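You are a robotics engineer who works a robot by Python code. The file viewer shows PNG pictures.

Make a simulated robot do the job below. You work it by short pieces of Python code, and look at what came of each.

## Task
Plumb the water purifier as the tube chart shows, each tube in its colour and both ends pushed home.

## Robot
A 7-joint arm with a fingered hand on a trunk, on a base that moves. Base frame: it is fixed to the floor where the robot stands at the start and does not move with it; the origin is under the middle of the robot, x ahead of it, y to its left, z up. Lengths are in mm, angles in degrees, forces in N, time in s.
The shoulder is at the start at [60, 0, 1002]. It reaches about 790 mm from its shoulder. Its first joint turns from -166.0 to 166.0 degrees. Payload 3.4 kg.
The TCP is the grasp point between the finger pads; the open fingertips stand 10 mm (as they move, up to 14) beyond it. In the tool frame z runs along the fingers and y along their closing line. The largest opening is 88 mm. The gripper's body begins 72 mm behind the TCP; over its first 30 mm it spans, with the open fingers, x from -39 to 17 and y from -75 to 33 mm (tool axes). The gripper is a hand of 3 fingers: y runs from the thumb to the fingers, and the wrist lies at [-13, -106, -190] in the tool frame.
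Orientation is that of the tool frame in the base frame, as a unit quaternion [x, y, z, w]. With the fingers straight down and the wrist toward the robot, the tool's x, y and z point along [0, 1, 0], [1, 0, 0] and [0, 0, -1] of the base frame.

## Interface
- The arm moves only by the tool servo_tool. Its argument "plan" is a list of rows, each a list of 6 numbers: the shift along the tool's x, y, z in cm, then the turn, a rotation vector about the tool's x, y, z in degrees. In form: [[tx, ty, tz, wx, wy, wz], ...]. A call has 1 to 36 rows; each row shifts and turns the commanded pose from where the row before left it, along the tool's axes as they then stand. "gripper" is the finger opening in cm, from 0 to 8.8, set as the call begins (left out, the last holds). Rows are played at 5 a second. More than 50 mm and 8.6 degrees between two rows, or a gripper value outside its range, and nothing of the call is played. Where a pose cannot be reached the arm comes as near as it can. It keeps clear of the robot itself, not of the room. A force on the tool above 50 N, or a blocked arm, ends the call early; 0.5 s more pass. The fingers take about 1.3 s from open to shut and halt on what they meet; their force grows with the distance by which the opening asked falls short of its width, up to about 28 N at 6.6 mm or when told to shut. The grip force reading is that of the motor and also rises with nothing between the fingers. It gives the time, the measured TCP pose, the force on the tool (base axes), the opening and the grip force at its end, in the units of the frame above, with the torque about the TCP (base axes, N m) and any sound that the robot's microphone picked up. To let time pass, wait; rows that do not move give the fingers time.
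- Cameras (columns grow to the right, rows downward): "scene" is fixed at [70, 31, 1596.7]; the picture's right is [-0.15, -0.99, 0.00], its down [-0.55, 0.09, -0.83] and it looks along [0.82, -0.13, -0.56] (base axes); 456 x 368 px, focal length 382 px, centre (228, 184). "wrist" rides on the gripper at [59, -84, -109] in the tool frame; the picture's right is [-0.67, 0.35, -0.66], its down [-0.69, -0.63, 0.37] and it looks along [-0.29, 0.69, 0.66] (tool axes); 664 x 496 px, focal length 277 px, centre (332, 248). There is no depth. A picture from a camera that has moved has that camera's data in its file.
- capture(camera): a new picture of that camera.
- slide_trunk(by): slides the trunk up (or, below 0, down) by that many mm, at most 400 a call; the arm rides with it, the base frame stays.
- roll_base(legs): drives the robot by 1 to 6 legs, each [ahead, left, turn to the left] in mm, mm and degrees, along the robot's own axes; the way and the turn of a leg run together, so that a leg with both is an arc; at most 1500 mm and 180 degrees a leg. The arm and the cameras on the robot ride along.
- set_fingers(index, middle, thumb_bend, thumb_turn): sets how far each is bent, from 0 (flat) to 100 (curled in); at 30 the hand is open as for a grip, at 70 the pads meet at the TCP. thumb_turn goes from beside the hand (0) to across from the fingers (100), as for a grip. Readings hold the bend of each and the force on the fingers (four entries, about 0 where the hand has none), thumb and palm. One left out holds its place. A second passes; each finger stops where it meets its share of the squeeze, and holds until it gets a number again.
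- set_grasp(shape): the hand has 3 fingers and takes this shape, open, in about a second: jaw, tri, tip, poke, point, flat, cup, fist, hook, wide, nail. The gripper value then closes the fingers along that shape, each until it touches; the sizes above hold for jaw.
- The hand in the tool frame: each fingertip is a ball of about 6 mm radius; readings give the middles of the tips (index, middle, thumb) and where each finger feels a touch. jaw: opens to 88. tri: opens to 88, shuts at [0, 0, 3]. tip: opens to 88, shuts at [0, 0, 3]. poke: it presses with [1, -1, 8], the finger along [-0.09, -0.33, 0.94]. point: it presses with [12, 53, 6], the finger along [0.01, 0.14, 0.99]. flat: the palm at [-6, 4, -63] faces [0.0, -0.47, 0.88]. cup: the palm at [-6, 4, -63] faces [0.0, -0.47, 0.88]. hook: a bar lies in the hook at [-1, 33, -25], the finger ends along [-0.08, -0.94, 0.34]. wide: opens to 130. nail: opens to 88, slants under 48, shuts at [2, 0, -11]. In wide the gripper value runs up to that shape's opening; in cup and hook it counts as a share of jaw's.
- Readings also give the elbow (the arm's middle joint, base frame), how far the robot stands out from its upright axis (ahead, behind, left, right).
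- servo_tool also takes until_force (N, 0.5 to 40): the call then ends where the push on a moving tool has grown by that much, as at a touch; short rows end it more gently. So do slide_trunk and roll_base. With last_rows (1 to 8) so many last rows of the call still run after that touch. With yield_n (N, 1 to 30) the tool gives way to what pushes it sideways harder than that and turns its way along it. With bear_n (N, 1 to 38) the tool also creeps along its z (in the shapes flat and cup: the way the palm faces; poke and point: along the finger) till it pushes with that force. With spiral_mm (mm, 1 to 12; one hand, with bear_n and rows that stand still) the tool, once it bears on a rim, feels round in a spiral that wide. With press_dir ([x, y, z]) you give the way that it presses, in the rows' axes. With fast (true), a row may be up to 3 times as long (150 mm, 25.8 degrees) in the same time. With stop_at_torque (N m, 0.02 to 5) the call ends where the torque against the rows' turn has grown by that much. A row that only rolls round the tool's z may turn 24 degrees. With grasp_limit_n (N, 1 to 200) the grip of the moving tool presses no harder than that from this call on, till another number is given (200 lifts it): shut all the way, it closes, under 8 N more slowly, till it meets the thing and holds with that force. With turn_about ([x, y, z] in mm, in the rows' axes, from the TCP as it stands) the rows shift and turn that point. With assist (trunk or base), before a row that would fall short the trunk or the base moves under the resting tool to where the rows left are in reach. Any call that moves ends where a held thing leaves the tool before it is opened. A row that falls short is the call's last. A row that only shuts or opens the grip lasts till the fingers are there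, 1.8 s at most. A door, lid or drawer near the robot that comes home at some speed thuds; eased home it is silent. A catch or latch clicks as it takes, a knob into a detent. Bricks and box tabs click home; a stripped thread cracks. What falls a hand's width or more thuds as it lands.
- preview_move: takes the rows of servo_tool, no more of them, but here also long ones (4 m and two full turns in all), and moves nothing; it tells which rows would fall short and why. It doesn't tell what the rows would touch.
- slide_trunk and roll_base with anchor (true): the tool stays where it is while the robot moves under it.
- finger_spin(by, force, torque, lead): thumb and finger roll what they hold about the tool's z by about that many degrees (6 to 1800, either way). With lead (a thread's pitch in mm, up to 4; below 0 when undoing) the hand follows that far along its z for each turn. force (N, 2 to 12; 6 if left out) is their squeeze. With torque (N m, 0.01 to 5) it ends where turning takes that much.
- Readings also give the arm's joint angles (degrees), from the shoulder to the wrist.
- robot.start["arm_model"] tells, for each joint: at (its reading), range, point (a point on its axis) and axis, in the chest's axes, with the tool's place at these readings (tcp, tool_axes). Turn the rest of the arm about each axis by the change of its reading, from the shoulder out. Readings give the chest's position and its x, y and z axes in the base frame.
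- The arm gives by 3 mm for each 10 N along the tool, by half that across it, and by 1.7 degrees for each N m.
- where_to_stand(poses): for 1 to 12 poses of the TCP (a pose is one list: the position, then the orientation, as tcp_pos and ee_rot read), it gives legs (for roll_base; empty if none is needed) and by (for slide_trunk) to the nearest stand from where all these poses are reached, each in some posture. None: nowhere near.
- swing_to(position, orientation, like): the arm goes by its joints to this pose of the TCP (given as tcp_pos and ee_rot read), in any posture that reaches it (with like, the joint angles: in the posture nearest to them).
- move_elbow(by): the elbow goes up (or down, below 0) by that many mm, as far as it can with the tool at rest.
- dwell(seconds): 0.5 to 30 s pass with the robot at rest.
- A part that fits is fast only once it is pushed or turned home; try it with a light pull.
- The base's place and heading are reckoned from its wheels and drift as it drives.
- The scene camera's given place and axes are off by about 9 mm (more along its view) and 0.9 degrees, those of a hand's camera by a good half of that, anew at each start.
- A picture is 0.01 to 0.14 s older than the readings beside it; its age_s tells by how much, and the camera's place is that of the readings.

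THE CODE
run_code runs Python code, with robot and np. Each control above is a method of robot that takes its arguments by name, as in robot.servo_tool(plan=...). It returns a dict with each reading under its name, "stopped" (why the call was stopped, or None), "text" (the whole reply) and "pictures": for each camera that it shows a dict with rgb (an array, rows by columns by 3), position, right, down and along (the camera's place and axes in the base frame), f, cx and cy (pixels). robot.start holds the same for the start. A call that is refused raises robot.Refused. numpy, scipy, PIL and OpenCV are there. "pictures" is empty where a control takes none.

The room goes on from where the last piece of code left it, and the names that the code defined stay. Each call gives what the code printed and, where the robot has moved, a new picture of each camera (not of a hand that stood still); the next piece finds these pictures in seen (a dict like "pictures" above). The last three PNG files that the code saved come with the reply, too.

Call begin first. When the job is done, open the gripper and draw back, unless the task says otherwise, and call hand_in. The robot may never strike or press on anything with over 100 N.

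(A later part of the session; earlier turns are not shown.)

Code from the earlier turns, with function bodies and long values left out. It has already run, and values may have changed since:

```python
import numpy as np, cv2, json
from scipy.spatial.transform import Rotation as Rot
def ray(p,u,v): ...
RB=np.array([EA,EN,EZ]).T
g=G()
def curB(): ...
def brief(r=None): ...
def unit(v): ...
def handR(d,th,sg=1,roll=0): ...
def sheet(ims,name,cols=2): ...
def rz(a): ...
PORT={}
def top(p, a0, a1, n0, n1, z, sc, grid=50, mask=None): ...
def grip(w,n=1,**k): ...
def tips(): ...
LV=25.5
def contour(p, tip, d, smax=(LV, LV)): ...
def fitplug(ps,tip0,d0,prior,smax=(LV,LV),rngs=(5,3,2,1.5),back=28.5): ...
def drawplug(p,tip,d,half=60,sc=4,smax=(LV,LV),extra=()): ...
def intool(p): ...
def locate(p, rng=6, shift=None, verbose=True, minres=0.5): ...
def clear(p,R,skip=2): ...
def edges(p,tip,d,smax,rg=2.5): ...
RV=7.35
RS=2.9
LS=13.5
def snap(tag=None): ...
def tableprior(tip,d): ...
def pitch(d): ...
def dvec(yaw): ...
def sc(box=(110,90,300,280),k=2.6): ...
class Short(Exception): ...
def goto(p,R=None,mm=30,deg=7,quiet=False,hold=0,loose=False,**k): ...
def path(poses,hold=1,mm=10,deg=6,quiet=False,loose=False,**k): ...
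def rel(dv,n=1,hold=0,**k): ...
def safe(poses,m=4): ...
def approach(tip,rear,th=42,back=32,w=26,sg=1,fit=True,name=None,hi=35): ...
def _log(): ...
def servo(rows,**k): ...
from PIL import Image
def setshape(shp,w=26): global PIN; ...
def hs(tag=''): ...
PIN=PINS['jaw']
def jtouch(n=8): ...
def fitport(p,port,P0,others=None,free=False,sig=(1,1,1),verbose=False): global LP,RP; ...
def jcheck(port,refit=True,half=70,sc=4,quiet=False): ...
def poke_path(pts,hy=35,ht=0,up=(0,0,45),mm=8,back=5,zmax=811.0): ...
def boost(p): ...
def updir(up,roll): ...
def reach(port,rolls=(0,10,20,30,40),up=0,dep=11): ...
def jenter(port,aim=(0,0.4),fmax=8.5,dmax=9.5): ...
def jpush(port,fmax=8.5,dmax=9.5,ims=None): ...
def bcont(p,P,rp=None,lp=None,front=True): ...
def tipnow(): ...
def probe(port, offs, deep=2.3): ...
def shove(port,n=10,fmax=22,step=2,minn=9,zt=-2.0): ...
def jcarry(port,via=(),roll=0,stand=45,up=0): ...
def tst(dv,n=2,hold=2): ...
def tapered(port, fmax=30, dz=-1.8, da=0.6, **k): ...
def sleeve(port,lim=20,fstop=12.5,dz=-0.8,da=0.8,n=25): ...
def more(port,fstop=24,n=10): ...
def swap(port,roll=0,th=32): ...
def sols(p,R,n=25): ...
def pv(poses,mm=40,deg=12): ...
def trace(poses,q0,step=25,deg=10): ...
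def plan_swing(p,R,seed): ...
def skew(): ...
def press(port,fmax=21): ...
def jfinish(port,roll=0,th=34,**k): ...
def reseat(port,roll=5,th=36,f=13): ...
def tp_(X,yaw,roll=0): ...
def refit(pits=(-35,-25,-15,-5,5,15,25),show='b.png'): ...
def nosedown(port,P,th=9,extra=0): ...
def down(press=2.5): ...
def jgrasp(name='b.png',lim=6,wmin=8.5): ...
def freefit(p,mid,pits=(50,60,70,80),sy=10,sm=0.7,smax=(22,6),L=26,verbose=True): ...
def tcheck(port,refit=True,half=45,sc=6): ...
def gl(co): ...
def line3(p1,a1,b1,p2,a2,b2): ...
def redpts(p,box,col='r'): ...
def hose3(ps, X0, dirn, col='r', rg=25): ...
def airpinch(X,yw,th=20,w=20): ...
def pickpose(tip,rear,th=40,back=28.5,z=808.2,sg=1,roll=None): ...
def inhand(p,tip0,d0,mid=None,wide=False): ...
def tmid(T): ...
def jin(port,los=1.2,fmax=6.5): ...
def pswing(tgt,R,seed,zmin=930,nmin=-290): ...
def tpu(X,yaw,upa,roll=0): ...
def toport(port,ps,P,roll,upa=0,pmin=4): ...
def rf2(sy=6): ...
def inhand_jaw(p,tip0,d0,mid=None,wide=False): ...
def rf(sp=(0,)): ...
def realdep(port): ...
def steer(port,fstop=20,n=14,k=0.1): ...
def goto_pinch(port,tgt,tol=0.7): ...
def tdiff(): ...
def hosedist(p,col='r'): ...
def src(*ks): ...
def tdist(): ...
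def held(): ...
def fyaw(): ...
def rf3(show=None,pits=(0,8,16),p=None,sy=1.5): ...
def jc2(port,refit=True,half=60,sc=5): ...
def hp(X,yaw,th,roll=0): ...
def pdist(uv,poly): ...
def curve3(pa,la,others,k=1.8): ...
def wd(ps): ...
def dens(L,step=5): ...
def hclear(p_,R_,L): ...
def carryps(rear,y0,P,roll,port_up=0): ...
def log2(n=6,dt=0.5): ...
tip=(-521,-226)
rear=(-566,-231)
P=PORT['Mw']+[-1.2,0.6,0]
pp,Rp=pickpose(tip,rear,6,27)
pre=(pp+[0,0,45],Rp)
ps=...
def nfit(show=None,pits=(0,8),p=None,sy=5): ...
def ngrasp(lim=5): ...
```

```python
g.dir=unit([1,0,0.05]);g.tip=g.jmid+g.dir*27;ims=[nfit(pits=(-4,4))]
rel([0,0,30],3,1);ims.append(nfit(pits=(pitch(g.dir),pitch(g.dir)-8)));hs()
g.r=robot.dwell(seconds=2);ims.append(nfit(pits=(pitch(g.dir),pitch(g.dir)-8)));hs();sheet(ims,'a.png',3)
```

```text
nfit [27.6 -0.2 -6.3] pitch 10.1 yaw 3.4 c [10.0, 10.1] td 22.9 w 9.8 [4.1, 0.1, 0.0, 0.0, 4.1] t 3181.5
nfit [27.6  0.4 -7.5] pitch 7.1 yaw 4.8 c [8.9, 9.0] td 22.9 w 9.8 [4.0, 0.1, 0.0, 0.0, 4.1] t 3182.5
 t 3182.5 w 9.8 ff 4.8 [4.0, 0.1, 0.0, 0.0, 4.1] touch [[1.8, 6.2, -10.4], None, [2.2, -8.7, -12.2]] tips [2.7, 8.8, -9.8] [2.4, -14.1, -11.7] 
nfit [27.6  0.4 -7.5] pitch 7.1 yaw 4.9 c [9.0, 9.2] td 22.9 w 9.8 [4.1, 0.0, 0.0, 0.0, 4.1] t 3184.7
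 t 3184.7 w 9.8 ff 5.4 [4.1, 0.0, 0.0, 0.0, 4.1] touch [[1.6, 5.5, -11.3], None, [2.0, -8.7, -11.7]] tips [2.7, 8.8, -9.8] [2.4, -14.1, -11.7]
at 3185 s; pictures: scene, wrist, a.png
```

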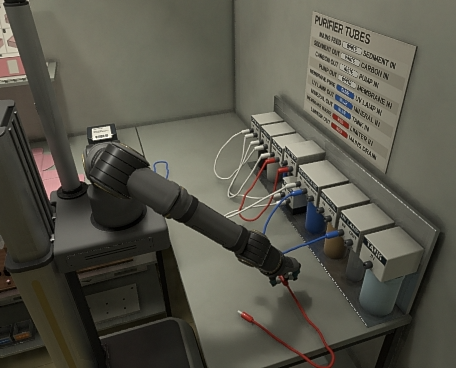

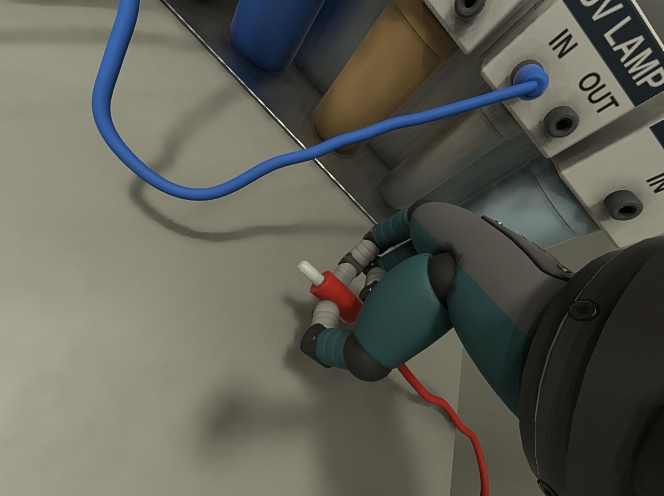

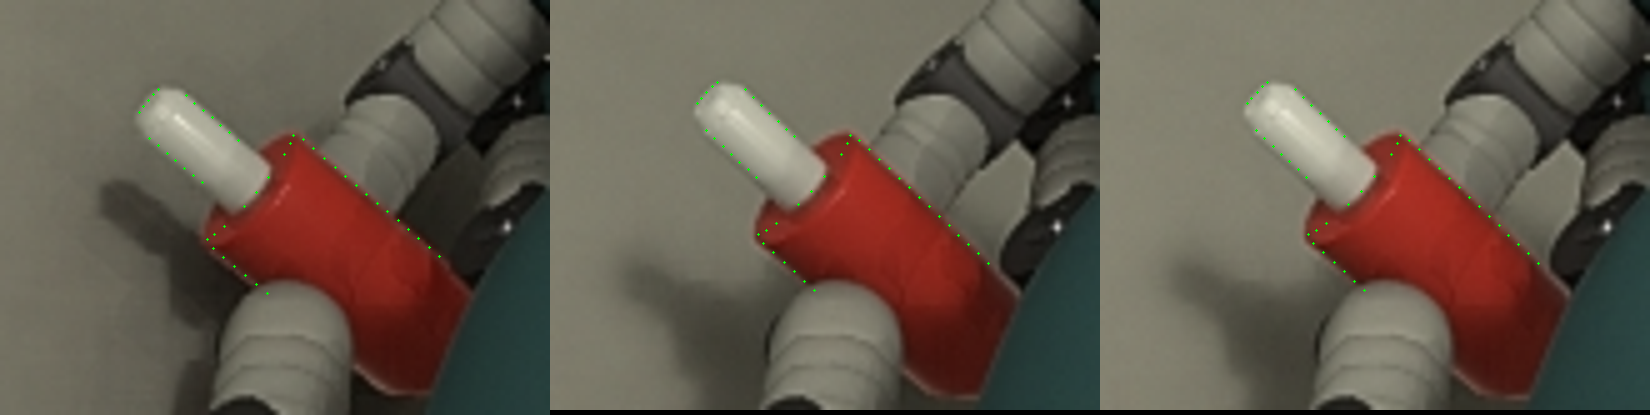

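```python
ps=[tpu((-505,-190,880),92,12,0),tpu((-470,-165,935),70,20,4)]
path(safe(ps),mm=10,deg=4,hold=1,quiet=True);ims=[nfit(pits=(pitch(g.dir),pitch(g.dir)-10))];hs();brief();sheet(ims,'a.png',1)
```

```text
nfit [27.6 -0.1 -8.2] pitch 6.7 yaw 3.9 c [8.4, 8.7] td 23.2 w 9.6 [3.9, 0.1, 0.0, 0.0, 3.8] t 3187.8
 t 3187.8 w 9.6 ff 5.1 [3.9, 0.1, 0.0, 0.0, 3.8] touch [[1.8, 6.1, -10.9], None, [1.6, -8.8, -13.1]] tips [3.4, 9.1, -10.1] [2.4, -14.1, -11.7] 
t 3187.8 B [-490.8 -157.7  915.5] F [-0.8 -0.3  0.5] w 9.6 ff 5.1 q [113.  47.  60. 120.   7.  26. -48.]
at 3188 s; pictures: scene, wrist, a.png
```

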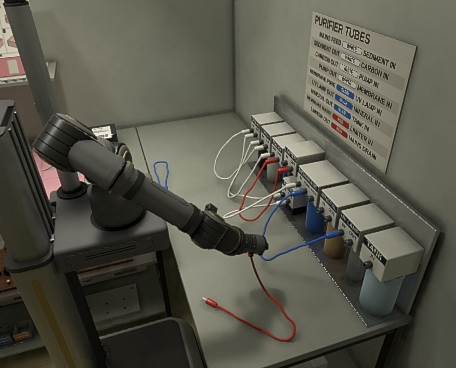

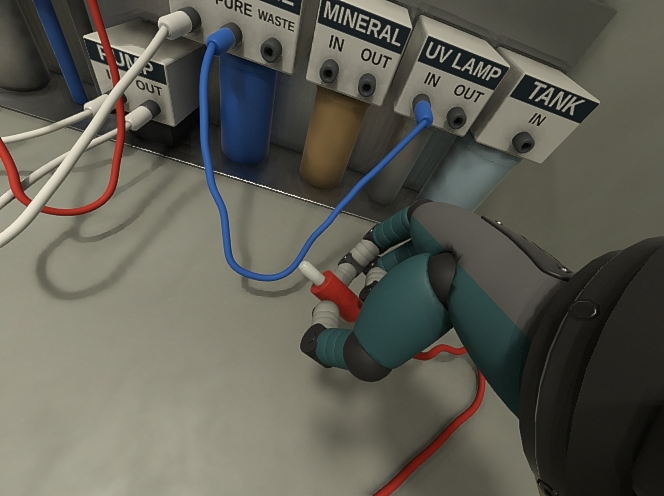

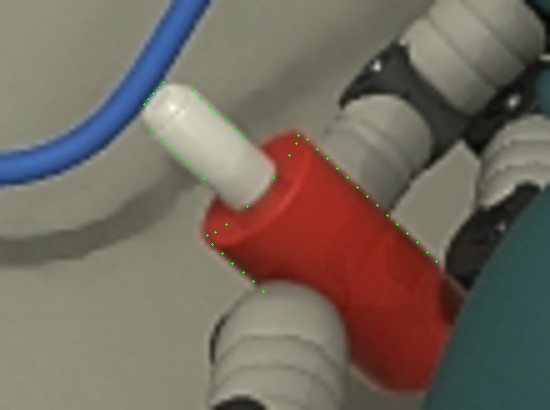

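```python
def losfit(p=None,ks=(-6,-4,-2,0,2),smax=(22,10),show=None,verbose=True):
    p=p or snap();q_=boost(intool(p));mid=g.jmid;v=unit(g.tip-q_['position']);res=[]
    for k in ks:
        t0=g.tip+v*k*1.5;d0=unit(t0-mid)
        def pr(tip,d):
            c=tip+d*((mid-tip)@d);return np.concatenate([(c-mid)/np.array([.6,.6,1.0]),[(d-d0)@v*57.3/2]])
        t1,d1,c=fitplug([q_],t0,d0,pr,smax=smax,rngs=(2.5,1.5,1.5))
        e,gm=edges(q_,t1,d1,smax,rg=0.8);c+=np.sum(1-np.clip(gm/30,0,1));res.append((c,t1,d1))
        if verbose: print(k,round(c,1),t1,pitch(d1),round(d1[1]*57.3,1))
    res.sort(key=lambda x:x[0]);g.c,g.tip,g.dir=res[0]
    im=drawplug(intool(p),g.tip,g.dir,half=50,sc=7,smax=smax)
    if show: Image.fromarray(im).save(show)
    return im
losfit(g.last,ks=(-8,-6,-4,-2,0,2),show='a.png');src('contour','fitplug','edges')
```

```text
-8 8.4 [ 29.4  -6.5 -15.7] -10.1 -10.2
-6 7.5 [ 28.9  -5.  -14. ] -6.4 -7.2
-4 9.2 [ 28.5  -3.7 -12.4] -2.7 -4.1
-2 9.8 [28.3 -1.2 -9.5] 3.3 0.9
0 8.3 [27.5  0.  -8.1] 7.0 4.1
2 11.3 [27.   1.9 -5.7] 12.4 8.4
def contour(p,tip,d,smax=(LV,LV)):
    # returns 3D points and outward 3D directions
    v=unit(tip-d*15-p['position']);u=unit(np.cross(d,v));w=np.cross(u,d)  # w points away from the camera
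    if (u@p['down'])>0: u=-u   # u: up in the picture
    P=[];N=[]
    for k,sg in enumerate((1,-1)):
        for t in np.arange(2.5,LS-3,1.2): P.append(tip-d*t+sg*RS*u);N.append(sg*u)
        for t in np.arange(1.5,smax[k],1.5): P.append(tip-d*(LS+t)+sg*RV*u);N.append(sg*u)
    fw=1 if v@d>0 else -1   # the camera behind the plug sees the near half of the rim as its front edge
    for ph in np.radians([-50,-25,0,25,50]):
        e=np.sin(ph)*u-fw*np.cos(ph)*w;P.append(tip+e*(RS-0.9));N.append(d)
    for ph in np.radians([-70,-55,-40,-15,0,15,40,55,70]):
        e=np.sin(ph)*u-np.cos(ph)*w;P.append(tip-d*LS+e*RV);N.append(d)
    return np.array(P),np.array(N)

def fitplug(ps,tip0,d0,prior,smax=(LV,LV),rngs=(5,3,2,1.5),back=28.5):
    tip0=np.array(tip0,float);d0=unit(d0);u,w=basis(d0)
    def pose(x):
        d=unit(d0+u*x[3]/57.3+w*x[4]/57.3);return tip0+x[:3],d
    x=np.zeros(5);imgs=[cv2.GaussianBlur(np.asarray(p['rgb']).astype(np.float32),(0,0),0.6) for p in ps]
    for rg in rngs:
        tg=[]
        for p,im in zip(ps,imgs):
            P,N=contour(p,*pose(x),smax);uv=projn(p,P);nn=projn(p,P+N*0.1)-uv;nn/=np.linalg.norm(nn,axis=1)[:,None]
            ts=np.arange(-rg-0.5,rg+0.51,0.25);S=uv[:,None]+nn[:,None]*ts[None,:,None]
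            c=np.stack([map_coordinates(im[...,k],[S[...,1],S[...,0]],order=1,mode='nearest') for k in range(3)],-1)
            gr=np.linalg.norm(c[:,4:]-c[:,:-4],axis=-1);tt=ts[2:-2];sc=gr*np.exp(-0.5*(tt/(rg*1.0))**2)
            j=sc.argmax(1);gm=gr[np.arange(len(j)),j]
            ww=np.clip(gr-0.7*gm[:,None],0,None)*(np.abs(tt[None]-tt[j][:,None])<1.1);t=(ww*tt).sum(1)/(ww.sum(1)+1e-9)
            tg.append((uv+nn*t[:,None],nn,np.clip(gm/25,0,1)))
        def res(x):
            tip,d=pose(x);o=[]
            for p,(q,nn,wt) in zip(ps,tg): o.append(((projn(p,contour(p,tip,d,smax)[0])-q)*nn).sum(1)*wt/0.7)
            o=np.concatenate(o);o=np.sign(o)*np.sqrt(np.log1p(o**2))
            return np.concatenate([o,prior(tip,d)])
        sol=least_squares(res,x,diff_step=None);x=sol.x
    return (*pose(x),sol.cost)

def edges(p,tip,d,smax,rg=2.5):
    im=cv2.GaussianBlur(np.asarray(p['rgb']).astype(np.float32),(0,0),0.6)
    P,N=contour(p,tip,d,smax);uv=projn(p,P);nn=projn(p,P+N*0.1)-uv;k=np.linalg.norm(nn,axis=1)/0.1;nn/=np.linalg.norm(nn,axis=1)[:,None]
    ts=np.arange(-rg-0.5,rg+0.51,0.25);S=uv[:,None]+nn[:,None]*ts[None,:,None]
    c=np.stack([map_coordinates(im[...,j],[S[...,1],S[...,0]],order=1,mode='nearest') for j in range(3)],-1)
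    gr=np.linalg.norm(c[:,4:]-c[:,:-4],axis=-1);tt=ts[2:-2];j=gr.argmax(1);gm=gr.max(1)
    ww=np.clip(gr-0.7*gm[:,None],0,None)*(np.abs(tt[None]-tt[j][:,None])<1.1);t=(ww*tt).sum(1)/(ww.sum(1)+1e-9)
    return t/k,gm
at 3188 s; pictures: a.png
```

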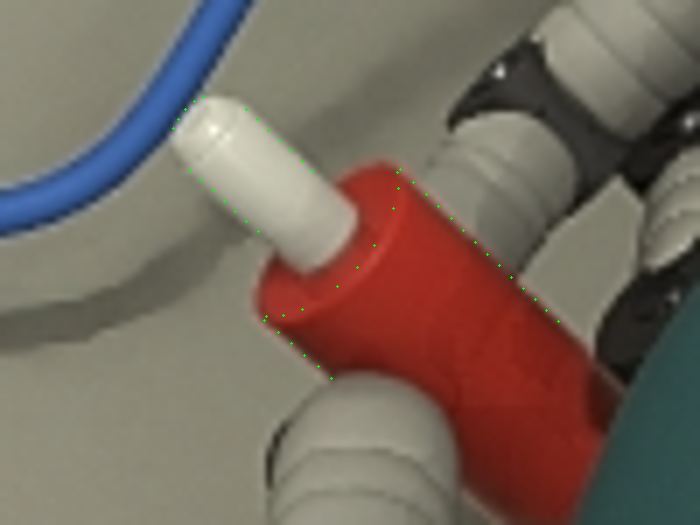

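```python
_contour0=contour
def contour(p,tip,d,smax=(LV,LV)):
    P,N=_contour0(p,tip,d,smax)
    if not getattr(g,'far',False): return P,N
    v=unit(tip-d*15-p['position']);u=unit(np.cross(d,v));w=np.cross(u,d)
    if (u@p['down'])>0: u=-u
    E=[np.sin(ph)*u+np.cos(ph)*w for ph in np.radians([-72,-62,-52,-42,42,52,62,72])]
    return np.vstack([P,[tip-d*(LS+0.2)+e*(RV-0.2) for e in E]]),np.vstack([N,[unit(d+0.5*(e@u)*u) for e in E]])
g.far=True;print(LS,RS,RV,LV)
losfit(g.last,ks=(-4,-2,0,2,4,6),show='a.png');g.far=False
```

```text
13.5 2.9 7.35 25.5
-4 15.7 [ 29.6  -7.5 -17. ] -12.5 -11.8
-2 13.7 [ 28.2  -5.1 -14.2] -6.5 -7.2
0 11.3 [ 28.2  -3.8 -12.5] -2.6 -4.1
2 11.4 [ 28.1  -2.5 -11. ] 0.4 -1.5
4 9.3 [27.9 -0.6 -8.8] 4.8 2.3
6 11.0 [27.6  0.2 -7.8] 7.4 4.4
at 3188 s; pictures: a.png
```

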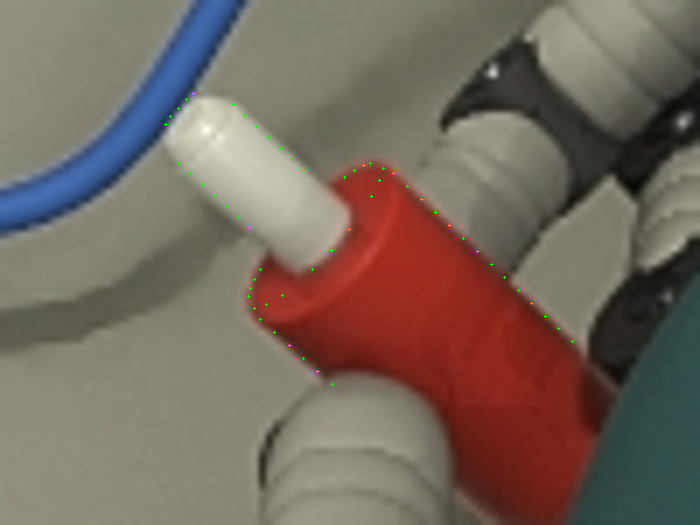

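```python
g.tip=np.array([28.2,-3.2,-11.8]);g.dir=unit(g.tip-g.jmid);print(pitch(g.dir),g.dir[1]*57.3,g.jmid)
ps=[tpu((-425,-225,975),30,15,8),tpu((-398,-285,975),8,10,11),tpu(P+[0,40,3],0,4,12)]
print(wd(ps),clear(*tpu(P+[0,-8,0],0,4,12)))
path(safe(ps),mm=12,deg=4,hold=1,quiet=True);g.far=True;im=losfit(ks=(-2,0,2));g.far=False;hs();brief()
f=locate(g.last,verbose=False,minres=0.35);print('located',f(PORT['Mw']) if f else None);sheet([im],'a.png',1)
```

```text
-0.7 -3.3984640936986135 [  1.8  -1.6 -11.5]
[289, 359, 425] (-4.5, 3, 25)
-2 42.3 [ 28.8  -4.5 -14.7] -6.8 -6.0
0 41.5 [ 28.   -2.3 -13. ] -2.6 -1.9
2 41.9 [ 27.5  -0.8 -10.1] 4.5 0.9
 t 3193.7 w 9.5 ff 5.4 [3.6, 0.1, 0.0, 0.1, 3.7] touch [[2.4, 4.6, -11.7], None, [2.3, -8.7, -12.8]] tips [3.4, 9.1, -10.1] [2.4, -14.1, -11.7] 
t 3193.7 B [-393.7 -299.8  949.6] F [0.1 0.1 0. ] w 9.5 ff 5.4 q [ -0.  30. -12.  99. -25.  50. 101.] 
locate: too few 0
located None
at 3195 s; pictures: scene, wrist, a.png
```

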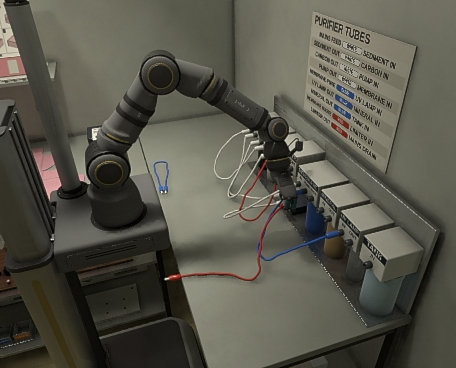

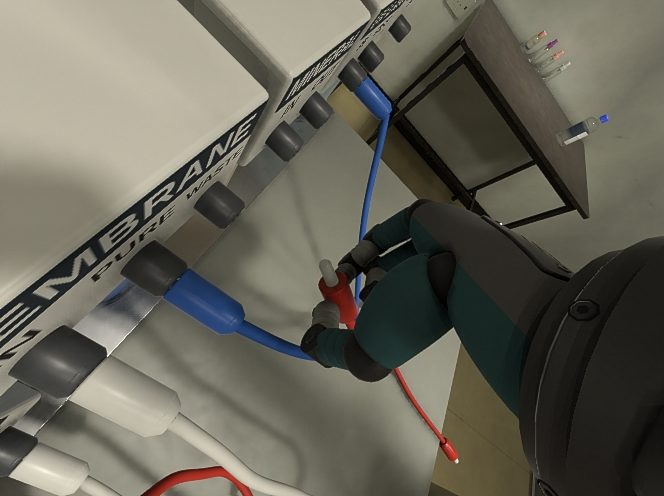

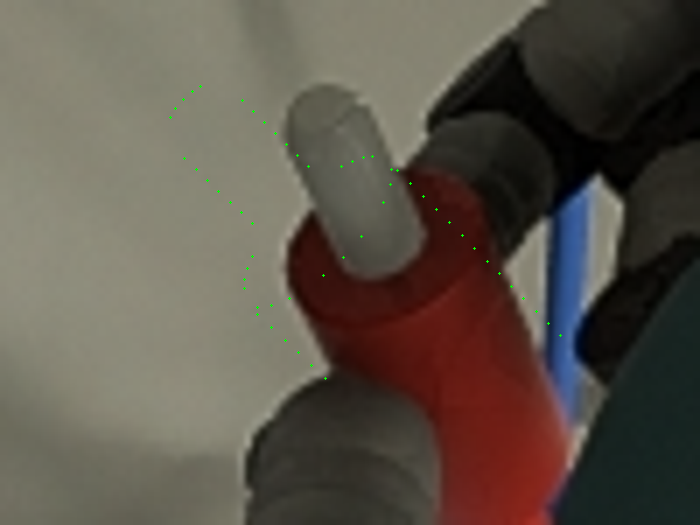

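```python
p=snap();g.far=True;q_=boost(intool(p));res=[];mid=g.jmid
def pr(tip,d):
    c=tip+d*((mid-tip)@d);return np.concatenate([(c-mid)/np.array([.6,.6,1.0]),[d[1]*57.3/8]])
for pit in (-15,-25,-35,-45):
  for yw in (-5,5):
    d=unit([np.cos(np.radians(pit)),np.radians(yw),np.sin(np.radians(pit))])
    t1,d1,c=fitplug([q_],mid+d*26.5,d,pr,smax=(22,10),rngs=(5,3,2,1.5));e,gm=edges(q_,t1,d1,(22,10),rg=0.8);c+=np.sum(1-np.clip(gm/30,0,1));res.append((c,t1,d1))
res.sort(key=lambda x:x[0])
for c,t1,d1 in res[:4]: print(round(c,1),t1,pitch(d1),round(d1[1]*57.3,1))
g.c,g.tip,g.dir=res[0];Image.fromarray(drawplug(intool(p),g.tip,g.dir,half=50,sc=7,smax=(22,10))).save('a.png');g.far=False
print(fitport(p,'Mw',PORT['Mw']+[-1.2,0.6,0],sig=(2,2,2),verbose=True)[0]);hs()
```

```text
14.3 [ 23.5  -4.  -25. ] -29.8 -4.6
14.4 [ 23.5  -4.1 -25.1] -30.0 -4.6
14.5 [ 23.5  -4.  -25. ] -30.0 -4.5
19.2 [ 24.    1.9 -20.7] -21.1 8.6
fitport ['Mw', 'Mp', 'Ni'] [-393.4 -365.7  958.8] [0.  0.1] 9.9 72 of 72
[-393.4 -365.7  958.8]
 t 3193.7 w 9.5 ff 5.4 [3.6, 0.1, 0.0, 0.1, 3.7] touch [[2.4, 4.6, -11.7], None, [2.3, -8.7, -12.8]] tips [3.4, 9.1, -10.1] [2.4, -14.1, -11.7]
at 3195 s; pictures: a.png
```

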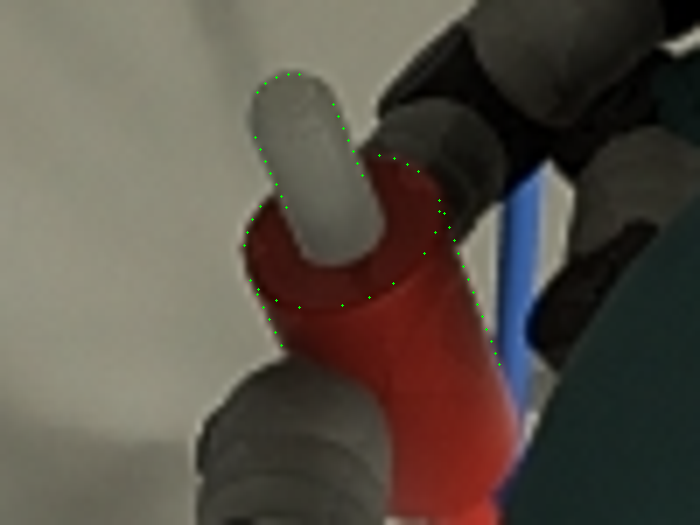

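```python
q_=intool(p)
for nm,px in (('thumb knuckle',(312,345)),('thumb outer',(301,345)),('thumb low',(308,372)),('index pip',(352,262)),('index top',(385,232))):
    o,d=ray(q_,*px);print(nm,o+d*(2.5-o[0])/d[0])
Pm=np.array([-393.4,-365.7,958.8]);PN=Pm+PORT['Ni']-PORT['Mw'];R=handR(dvec(-4),4,1,0)
a0=PN+[0,18,-15]-R@g.tip;a1=PN+[0,-4,-15]-R@g.tip
def arc(t):
    u=np.radians(t);gp=PN+[0,-5+26.5*np.cos(u),-11.3-26.5*np.sin(u)];e=gp-R@g.jmid;e[0]=a1[0];return e
print(clear(a1,R),clear(arc(-5),R),(R@g.dir*57.3))
path(safe([(a0+[10,15,12],R),(a0,R),(a1,R)],2),mm=8,deg=4,hold=1,quiet=True)
g.P0=PN.copy();g.P=PN.copy();im=jcheck('Ni',refit=False);Image.fromarray(im).save('a.png');brief()
```

```text
thumb knuckle [  2.5 -32.3 -10.8]
thumb outer [  2.5 -30.8  -1.3]
thumb low [  2.5 -45.8 -17. ]
index pip [  2.5  23.6 -12.7]
index top [  2.5  40.  -32.9]
(5.3, 5, 19) (13.3, 5, 19) [  1.3 -47.6  31.8]
off [  1.8  -2.6 -18. ] dir [ 1.2 31.7] | hand [ 23.5  -4.  -25. ] -29.8 c 0 | P [-450.4 -365.9  960.4] 0.8 | F [ 0.3  0.9 -0.5] ff 5.1 w 9.6 
t 3198.4 B [-451.1 -346.6  915.8] F [ 0.3  0.9 -0.5] w 9.6 ff 5.1 q [ -2.  46. -17.  84. -33.  50. 107.]
at 3199 s; pictures: scene, wrist, a.png
```

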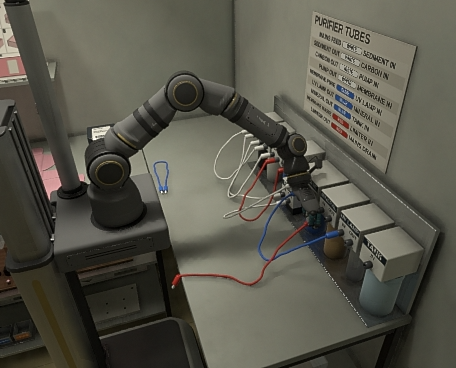

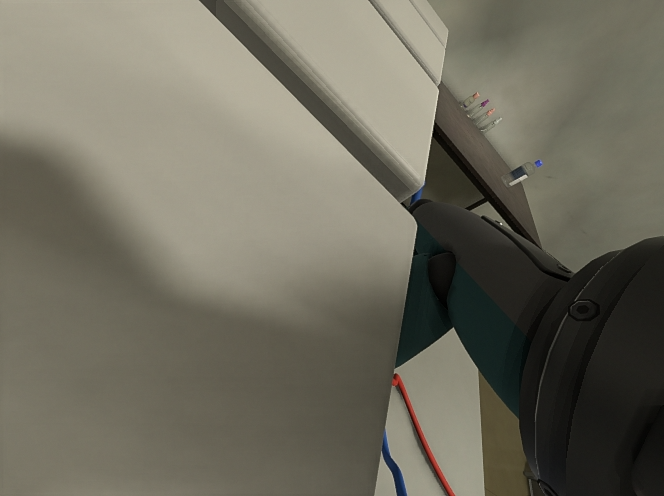

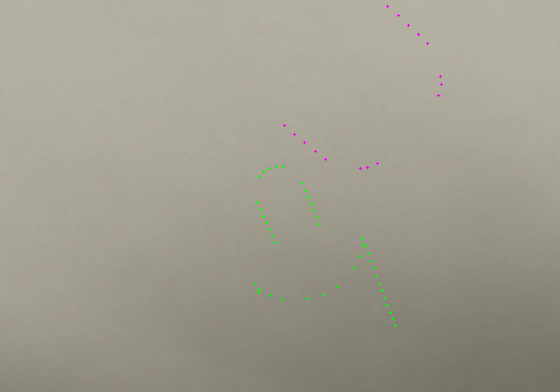

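```python
for t in (33,24,15,6,0,-6):
    goto(arc(t),R,mm=2.5,hold=2,quiet=True);F=np.array(g.r['mean force'])@RB;print(t,curB()[0],F,g.r['finger forces'][:5],tdist())
    if np.linalg.norm(F)>3.5: break
grip(0,3,grasp_limit_n=11);hs();print(tdist(),tdiff())
rel([0,3,-1.5],1,0);rel([0,22,6],3,1)
g.dir=unit([1,-0.075,0.1]);g.tip=g.jmid+g.dir*26.5;g.far=True;nfit('a.png',pits=(-8,0,8),sy=50);g.far=False;hs()
```

```text
33 [-452.  -347.   921.4] [-0.2 -0.  -0.5] [3.5, 0.0, 0.0, 0.0, 3.3] 23.2
24 [-452.8 -344.6  926. ] [ 0.2  0.8 -1.1] [3.8, 0.0, 0.0, 0.0, 3.7] 23.2
15 [-451.6 -343.4  929. ] [-0.3  1.4 -1.8] [4.8, 0.0, 0.0, 0.1, 4.2] 23.2
6 [-452.8 -342.5  931.5] [-0.3  1.  -1.6] [4.5, 0.1, 0.1, 0.1, 4.4] 23.2
0 [-452.3 -344.3  935.9] [-0.5  1.5 -2. ] [4.6, 0.0, 0.0, 0.0, 4.4] 22.9
-6 [-452.2 -344.4  939.8] [ 0.7  1.4 -2. ] [4.3, 0.1, 0.0, 0.0, 4.1] 24.1
 t 3207.0 w 7.5 ff 11.2 [10.1, 0.0, 0.1, 0.1, 9.8] touch [[3.1, 5.2, -11.1], None, [2.6, -9.6, -12.1]] tips [2.9, 7.3, -9.5] [3.3, -13.6, -10.8] 
20.9 [array([ 0.2, -2.1, -1.6]), array([-0.7,  4. , -1.3])]
nfit [25.3 -5.4 -7.1] pitch 10.6 yaw -9.1 c [41.6, 42.1, 44.5] td 10.2 w 0.0 [2.9, 5.0, 0.0, 0.1, 4.7] t 3210.0
 t 3210.0 w 0.0 ff 8.2 [2.9, 5.0, 0.0, 0.1, 4.7] touch [[2.9, 1.1, -14.7], [-4.7, 2.1, -26.2], [0.7, -5.5, -15.4]] tips [4.0, 1.8, -12.5] [3.1, -8.4, -13.3]
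at 3211 s; pictures: scene, wrist, a.png
```

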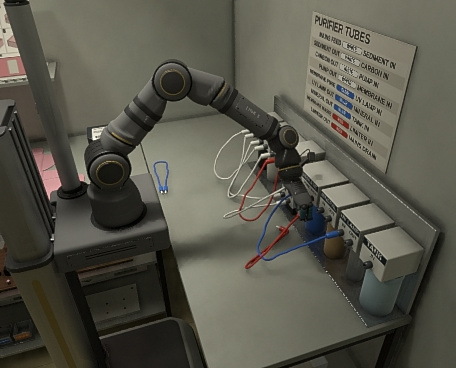

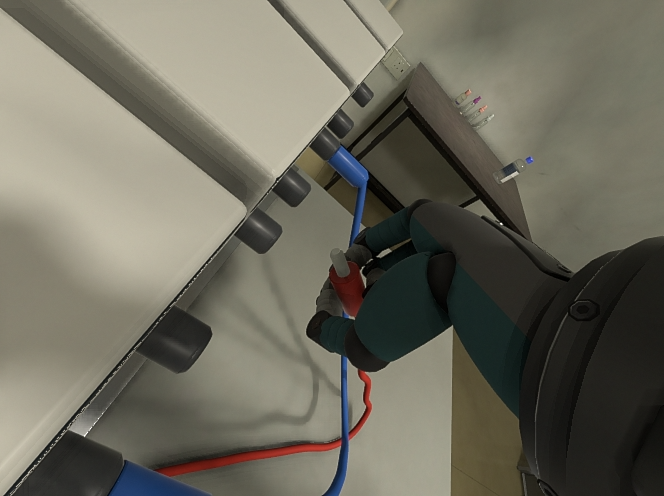

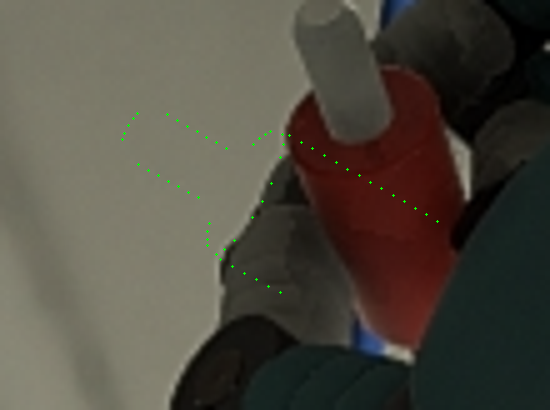

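```python
Image.fromarray(sc((220,170,380,300),6)).save('b.png');hs();print(g.r['fingertips'])
```

```text
t 3210.0 w 0.0 ff 8.2 [2.9, 5.0, 0.0, 0.1, 4.7] touch [[2.9, 1.1, -14.7], [-4.7, 2.1, -26.2], [0.7, -5.5, -15.4]] tips [4.0, 1.8, -12.5] [3.1, -8.4, -13.3] 
[[4.0, 1.8, -12.5], [-7.5, -2.6, -49.8], [3.1, -8.4, -13.3]]
at 3212 s; pictures: b.png
```

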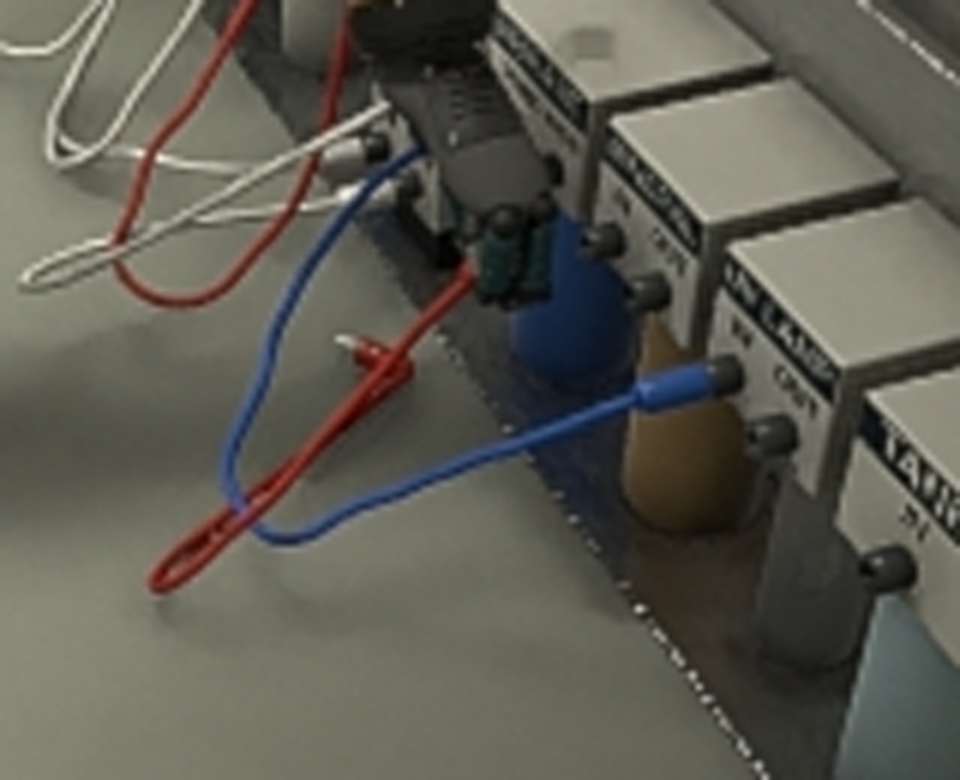

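```python
ps=[hp((-470,-270,985),5,8,0),hp((-530,-180,990),35,8,0),hp((-570,-120,960),70,8,0)];print(wd(ps));pv(ps)
path(safe(ps),mm=12,deg=5,hold=1,quiet=True);hs();brief();Image.fromarray(sc((190,190,370,360),5)).save('b.png')
```

```text
[376, 307, 341]
every row is in reach
fingertips at the last pose, as now bent (base frame): [[680.0, -99.0, 961.0], [664.0, -93.0, 998.0], [680.0, -91.0, 960.0]]
 t 3217.8 w 0.0 ff 10.9 [0.0, 5.7, 0.1, 0.0, 13.4] touch [None, [-5.7, 1.2, -26.9], [1.9, -2.3, -9.3]] tips [3.1, 1.7, -10.1] [2.3, -5.0, -11.2] 
t 3217.8 B [-570.4 -120.   949.4] F [ 0.5 -0.8 -0.5] w 0.0 ff 10.9 q [117.  30.  58. 122.  19.  21. -62.]
at 3219 s; pictures: scene, wrist, b.png
```

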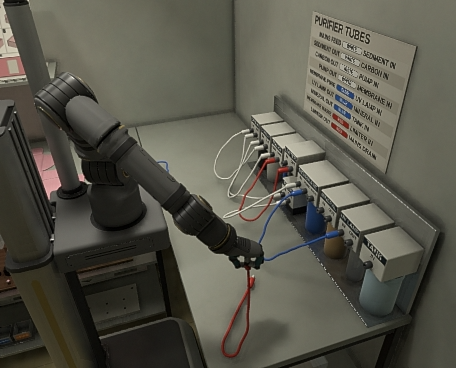

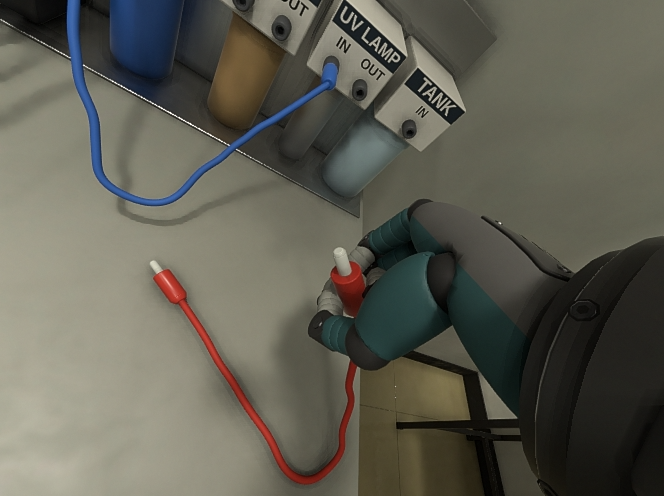

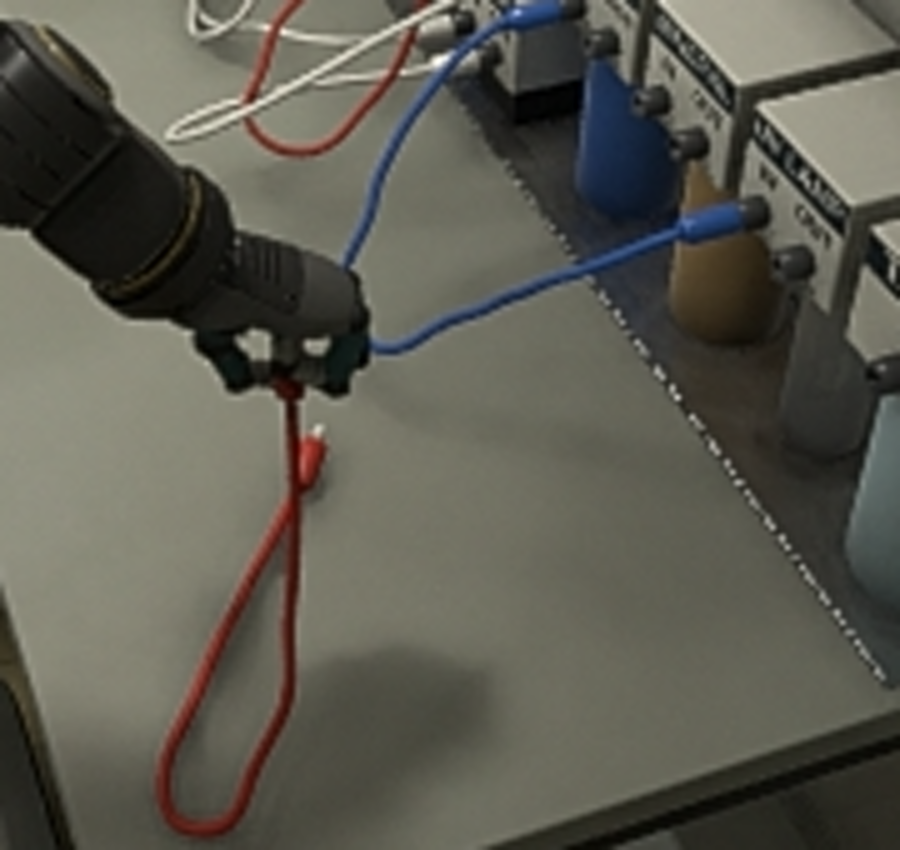

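```python
ps=[hp((-520,-95,900),88,12,0),hp((-480,-85,840),95,18,0)];print(wd(ps))
path(safe(ps),mm=10,deg=5,hold=1,quiet=True);hs();im0=sc((215,265,315,335),6)
rel([0,0,-34],14,0,until_force=2.0);hs();brief();im1=sc((215,265,315,335),6);sheet([im0,im1],'b.png',2)
```

```text
[332, 337]
 t 3225.9 w 0.0 ff 11.5 [0.0, 5.7, 0.0, 0.1, 13.5] touch [None, [-4.6, 2.1, -26.4], [1.8, -2.4, -9.7]] tips [3.1, 1.7, -10.1] [2.3, -5.0, -11.2] 
t 3230.8 B [-477.5  -87.4  795.2] F [ 0.2 -0.5  2. ] w 0.0 ff 11.3 q [111.  60.  44. 120.   4.  22. -83.] STOP:stopped in row 14: the force on the tool changed by as much as was asked; the commanded pose now lies on the row's line, as far along as the tool got
 t 3230.8 w 0.0 ff 11.3 [0.1, 5.9, 0.1, 0.0, 13.6] touch [None, [-5.9, 2.2, -27.0], [2.7, -2.4, -8.9]] tips [3.1, 1.7, -10.1] [2.3, -5.0, -11.2] stopped in row 14: the force on the tool changed by as much as was asked; the commanded pose now lies on the row's line, as far along as the tool got
t 3230.8 B [-477.5  -87.4  795.2] F [ 0.2 -0.5  2. ] w 0.0 ff 11.3 q [111.  60.  44. 120.   4.  22. -83.] STOP:stopped in row 14: the force on the tool changed by as much as was asked; the commanded pose now lies on the row's line, as far along as the tool got
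at 3231 s; pictures: scene, wrist, b.png
```

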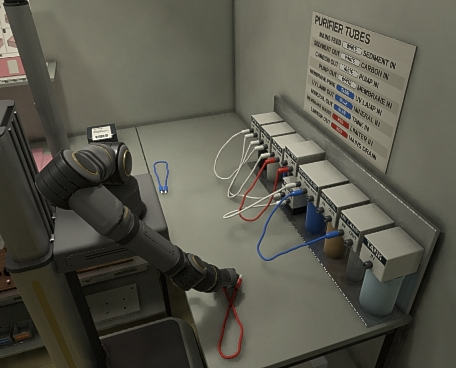

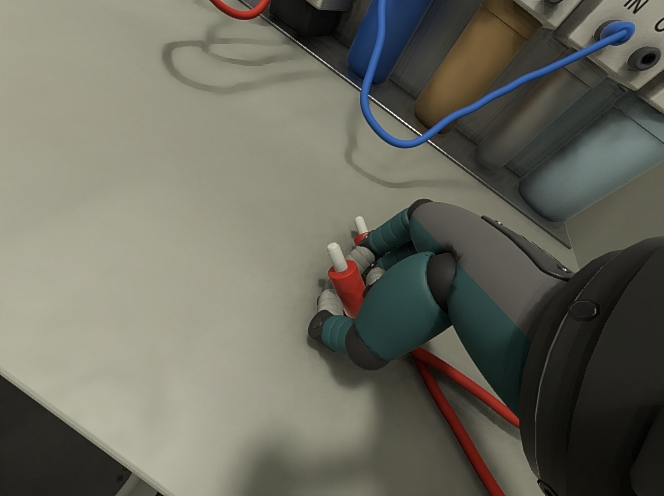

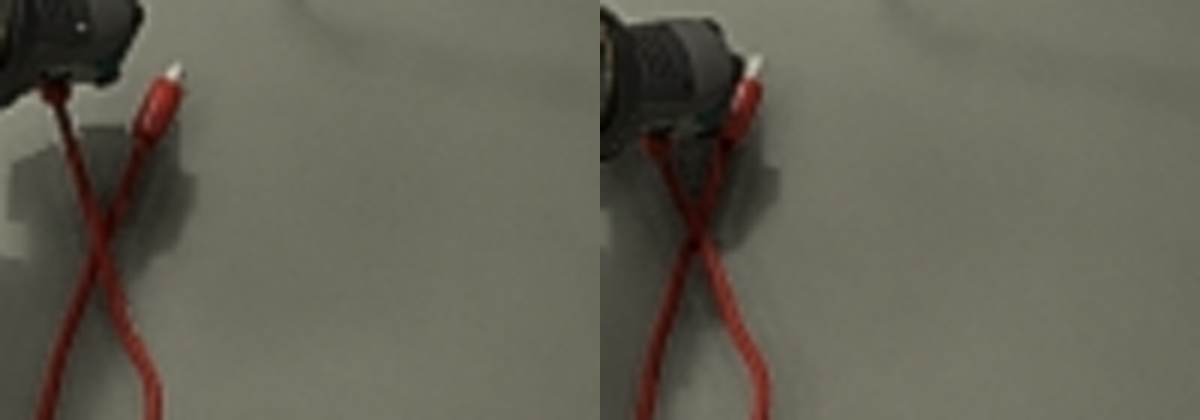

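```python
p0,R0=curB();H=p0+R0@np.array([-12,-2,-12.]);print(H)
def about(H,R0,p0,dy,sh=(0,0,0)):
    Rz=rz(dy);return (H+Rz@(p0-H)+sh,Rz@R0)
ps=[about(H,R0,p0,0,(20,0,3)),about(H,R0,p0,-28,(35,0,3)),about(H,R0,p0,-55,(45,0,3))];print(wd(ps))
path(ps,mm=6,deg=4,hold=1,quiet=True);hs();Image.fromarray(sc((200,255,300,335),8)).save('b.png')
```

```text
[-492.8  -86.7  802.9]
[330, 268, 226]
t 3234.8 B [-440.9  -96.5  799.1] F [-0.1 -0.1  1.8] w 0.0 ff 11.1 q [126.  71.  51. 147.  13. -33. -69.] 
Traceback (most recent call last):
  File "code412", line 5, in <module>
    path(ps,mm=6,deg=4,hold=1,quiet=True);hs();Image.fromarray(sc((200,255,300,335),8)).save('b.png')
    ~~~~^^^^^^^^^^^^^^^^^^^^^^^^^^^^^^^^^
  File "code78", line 19, in path
    _play(rows+[[0]*6]*hold,k);_verify(p0,R0,k,quiet,loose)
                               ~~~~~~~^^^^^^^^^^^^^^^^^^^^^
  File "code78", line 7, in _verify
    raise Short('fell short by %s, %.1f deg: %s'%(p1-p,er,g.r['text'][-250:]))
Short: fell short by [-1.3  3.   0.9], 7.7 deg: runk travel left (down, up): [-582.0, 8.0]
robot x, y, heading: [926.6, 266.3, -80.0]
stands out: [323.0, 269.0, 271.0, 285.0]
chest position: [925.8, 270.1, 1108.6]
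chest axes: [[0.1717, -0.9852, 0.001], [0.9852, 0.1717, 0.0], [-0.0002, 0.001, 1.0]]
at 3235 s; pictures: scene, wrist
```

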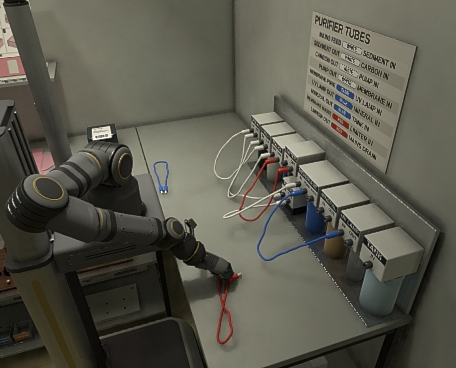

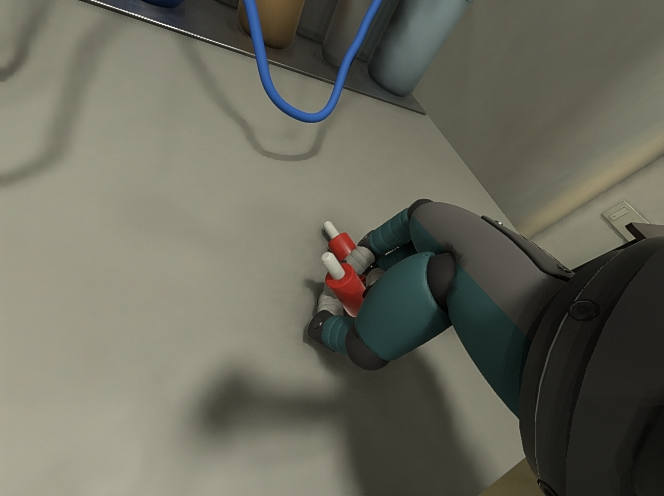

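```python
_safe0=safe
def safe(poses,m=4,lo=243,hi=572):
    p0,R0=curB();Q=[]
    for p1,R1 in poses:
        for t in (0.33,0.66,1): Q.append((p0+(np.array(p1)-p0)*t,R0@Rot.from_rotvec(Rot.from_matrix(R0.T@R1).as_rotvec()*t).as_matrix()))
        p0,R0=np.array(p1,float),R1
    w=wd(Q);w0=wd([curB()])[0]
    if min(w)<min(lo,w0-1) or max(w)>max(hi,w0+1): raise Short('wrist distance %s'%w)
    return _safe0(poses,m)
Image.fromarray(sc((200,255,270,325),12)).save('b.png');hs()
```

```text
t 3234.8 w 0.0 ff 11.1 [1.1, 5.9, 0.0, 0.0, 0.0] touch [[-1.9, 22.7, -18.2], [-6.3, 2.4, -26.5], None] tips [3.1, 1.7, -10.1] [2.3, -5.0, -11.2]
at 3235 s; pictures: b.png
```

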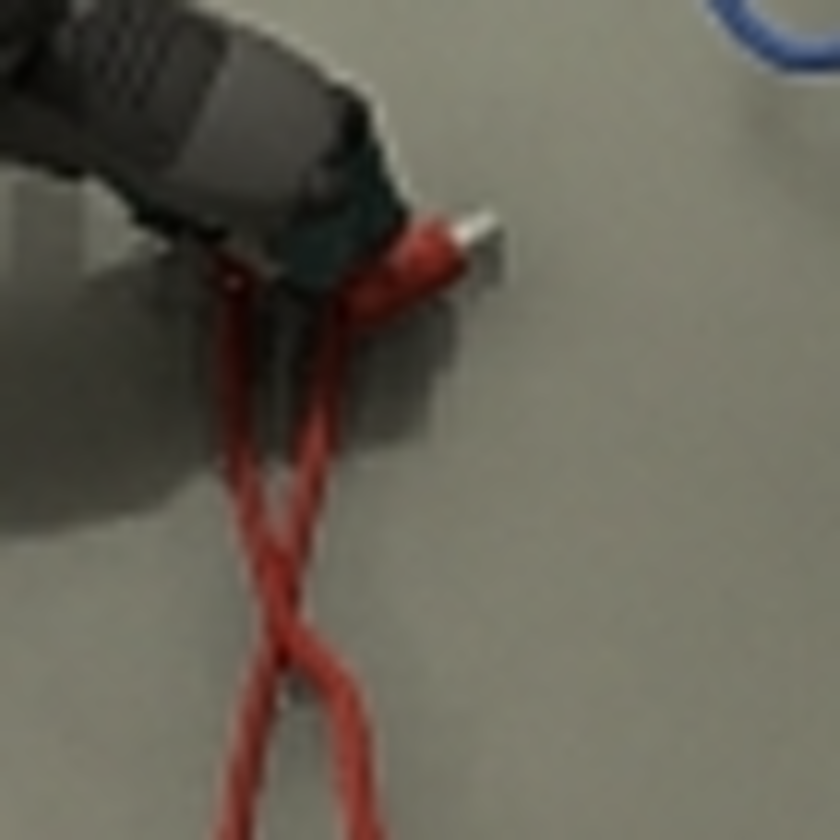

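```python
p0,R0=curB();R=handR(dvec(48),0,1,0);goto(p0+R0@PIN+[4,-3,3]-R@PIN,R,deg=4,hold=0,quiet=True)
grip(24,2,grasp_limit_n=200);rel([0,0,25],3,0)
setshape('tri',25);path(safe([hp((-490,-130,900),60,8,6)]),mm=20,hold=2,quiet=True)
p=snap();Image.fromarray(top(p,-560,-360,-220,-20,807.7,4,10)).save('a.png');Image.fromarray(sc((200,255,300,355),8)).save('b.png')
```

```text
t 3236.3 B [-445.6 -101.7  796.5] F [ 0.3  0.  -0.1] w 0.0 ff 10.7 q [119.  69.  52. 147.  18. -40. -69.] 
Traceback (most recent call last):
  File "code414", line 1, in <module>
    p0,R0=curB();R=handR(dvec(48),0,1,0);goto(p0+R0@PIN+[4,-3,3]-R@PIN,R,deg=4,hold=0,quiet=True)
                                         ~~~~^^^^^^^^^^^^^^^^^^^^^^^^^^^^^^^^^^^^^^^^^^^^^^^^^^^^
  File "code78", line 14, in goto
    _play(rows_between(p0,R0,p,R,mm,deg)+[[0]*6]*hold,k);_verify(p,R,k,quiet,loose);return g.r
                                                         ~~~~~~~^^^^^^^^^^^^^^^^^^^
  File "code78", line 7, in _verify
    raise Short('fell short by %s, %.1f deg: %s'%(p1-p,er,g.r['text'][-250:]))
Short: fell short by [-6.2 -4.5 -5.6], 11.2 deg: travel left (down, up): [-582.0, 8.0]
robot x, y, heading: [926.6, 266.3, -80.0]
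stands out: [329.0, 269.0, 271.0, 294.0]
chest position: [925.7, 269.9, 1108.6]
chest axes: [[0.1716, -0.9852, 0.0008], [0.9852, 0.1716, 0.0001], [-0.0002, 0.0008, 1.0]]
at 3236 s; pictures: scene, wrist
```

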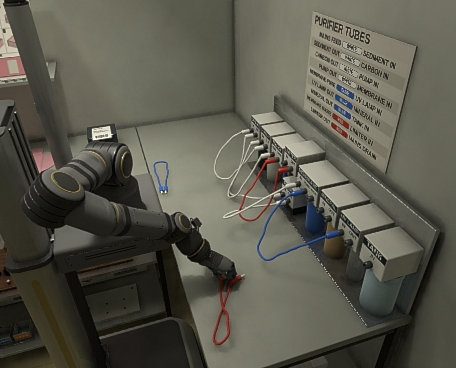

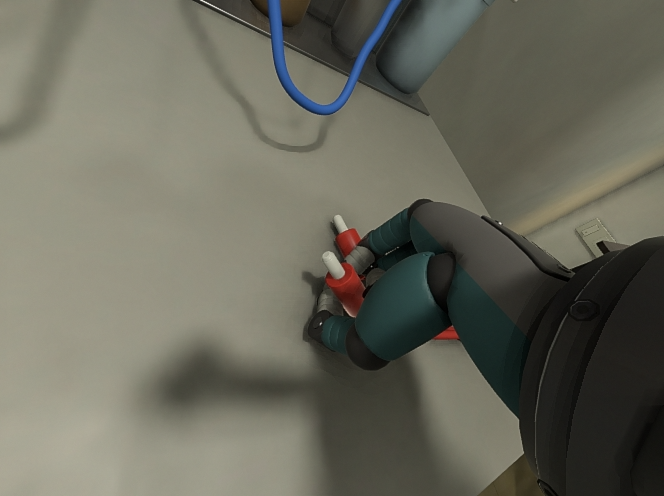

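```python
grip(24,3,grasp_limit_n=200);hs();p0,R0=curB()
path([(p0+[-6,-4,14],R0)],mm=7,hold=0,quiet=True,loose=True);brief()
path(safe([hp((-490,-130,860),55,8,8),hp((-505,-140,900),55,8,8)],0),mm=15,hold=2,quiet=True);setshape('tri',25);brief()
p=snap();Image.fromarray(top(p,-560,-360,-220,-20,807.7,4,10)).save('a.png');Image.fromarray(sc((200,255,300,355),8)).save('b.png')
```

```text
t 3237.7 w 25.4 ff 0.1 [0.0, 2.9, 0.0, 0.0, 0.1] touch [None, [-9.8, 7.8, -20.4], None] tips [2.2, 17.7, -11.3] [1.1, -19.5, -11.1] 
t 3239.1 B [-452.1 -104.7  809.5] F [ 1.3 -0.  -0.1] w 25.7 ff 0.0 q [119.  66.  55. 147.  22. -38. -70.] 
t 3244.5 B [-505.1 -138.2  891.5] F [-0.1  0.5  0.3] w 25.0 ff 0.1 q [ 70.  20.  21. 132.  69.   8. -82.]
at 3245 s; pictures: scene, wrist, a.png, b.png
```

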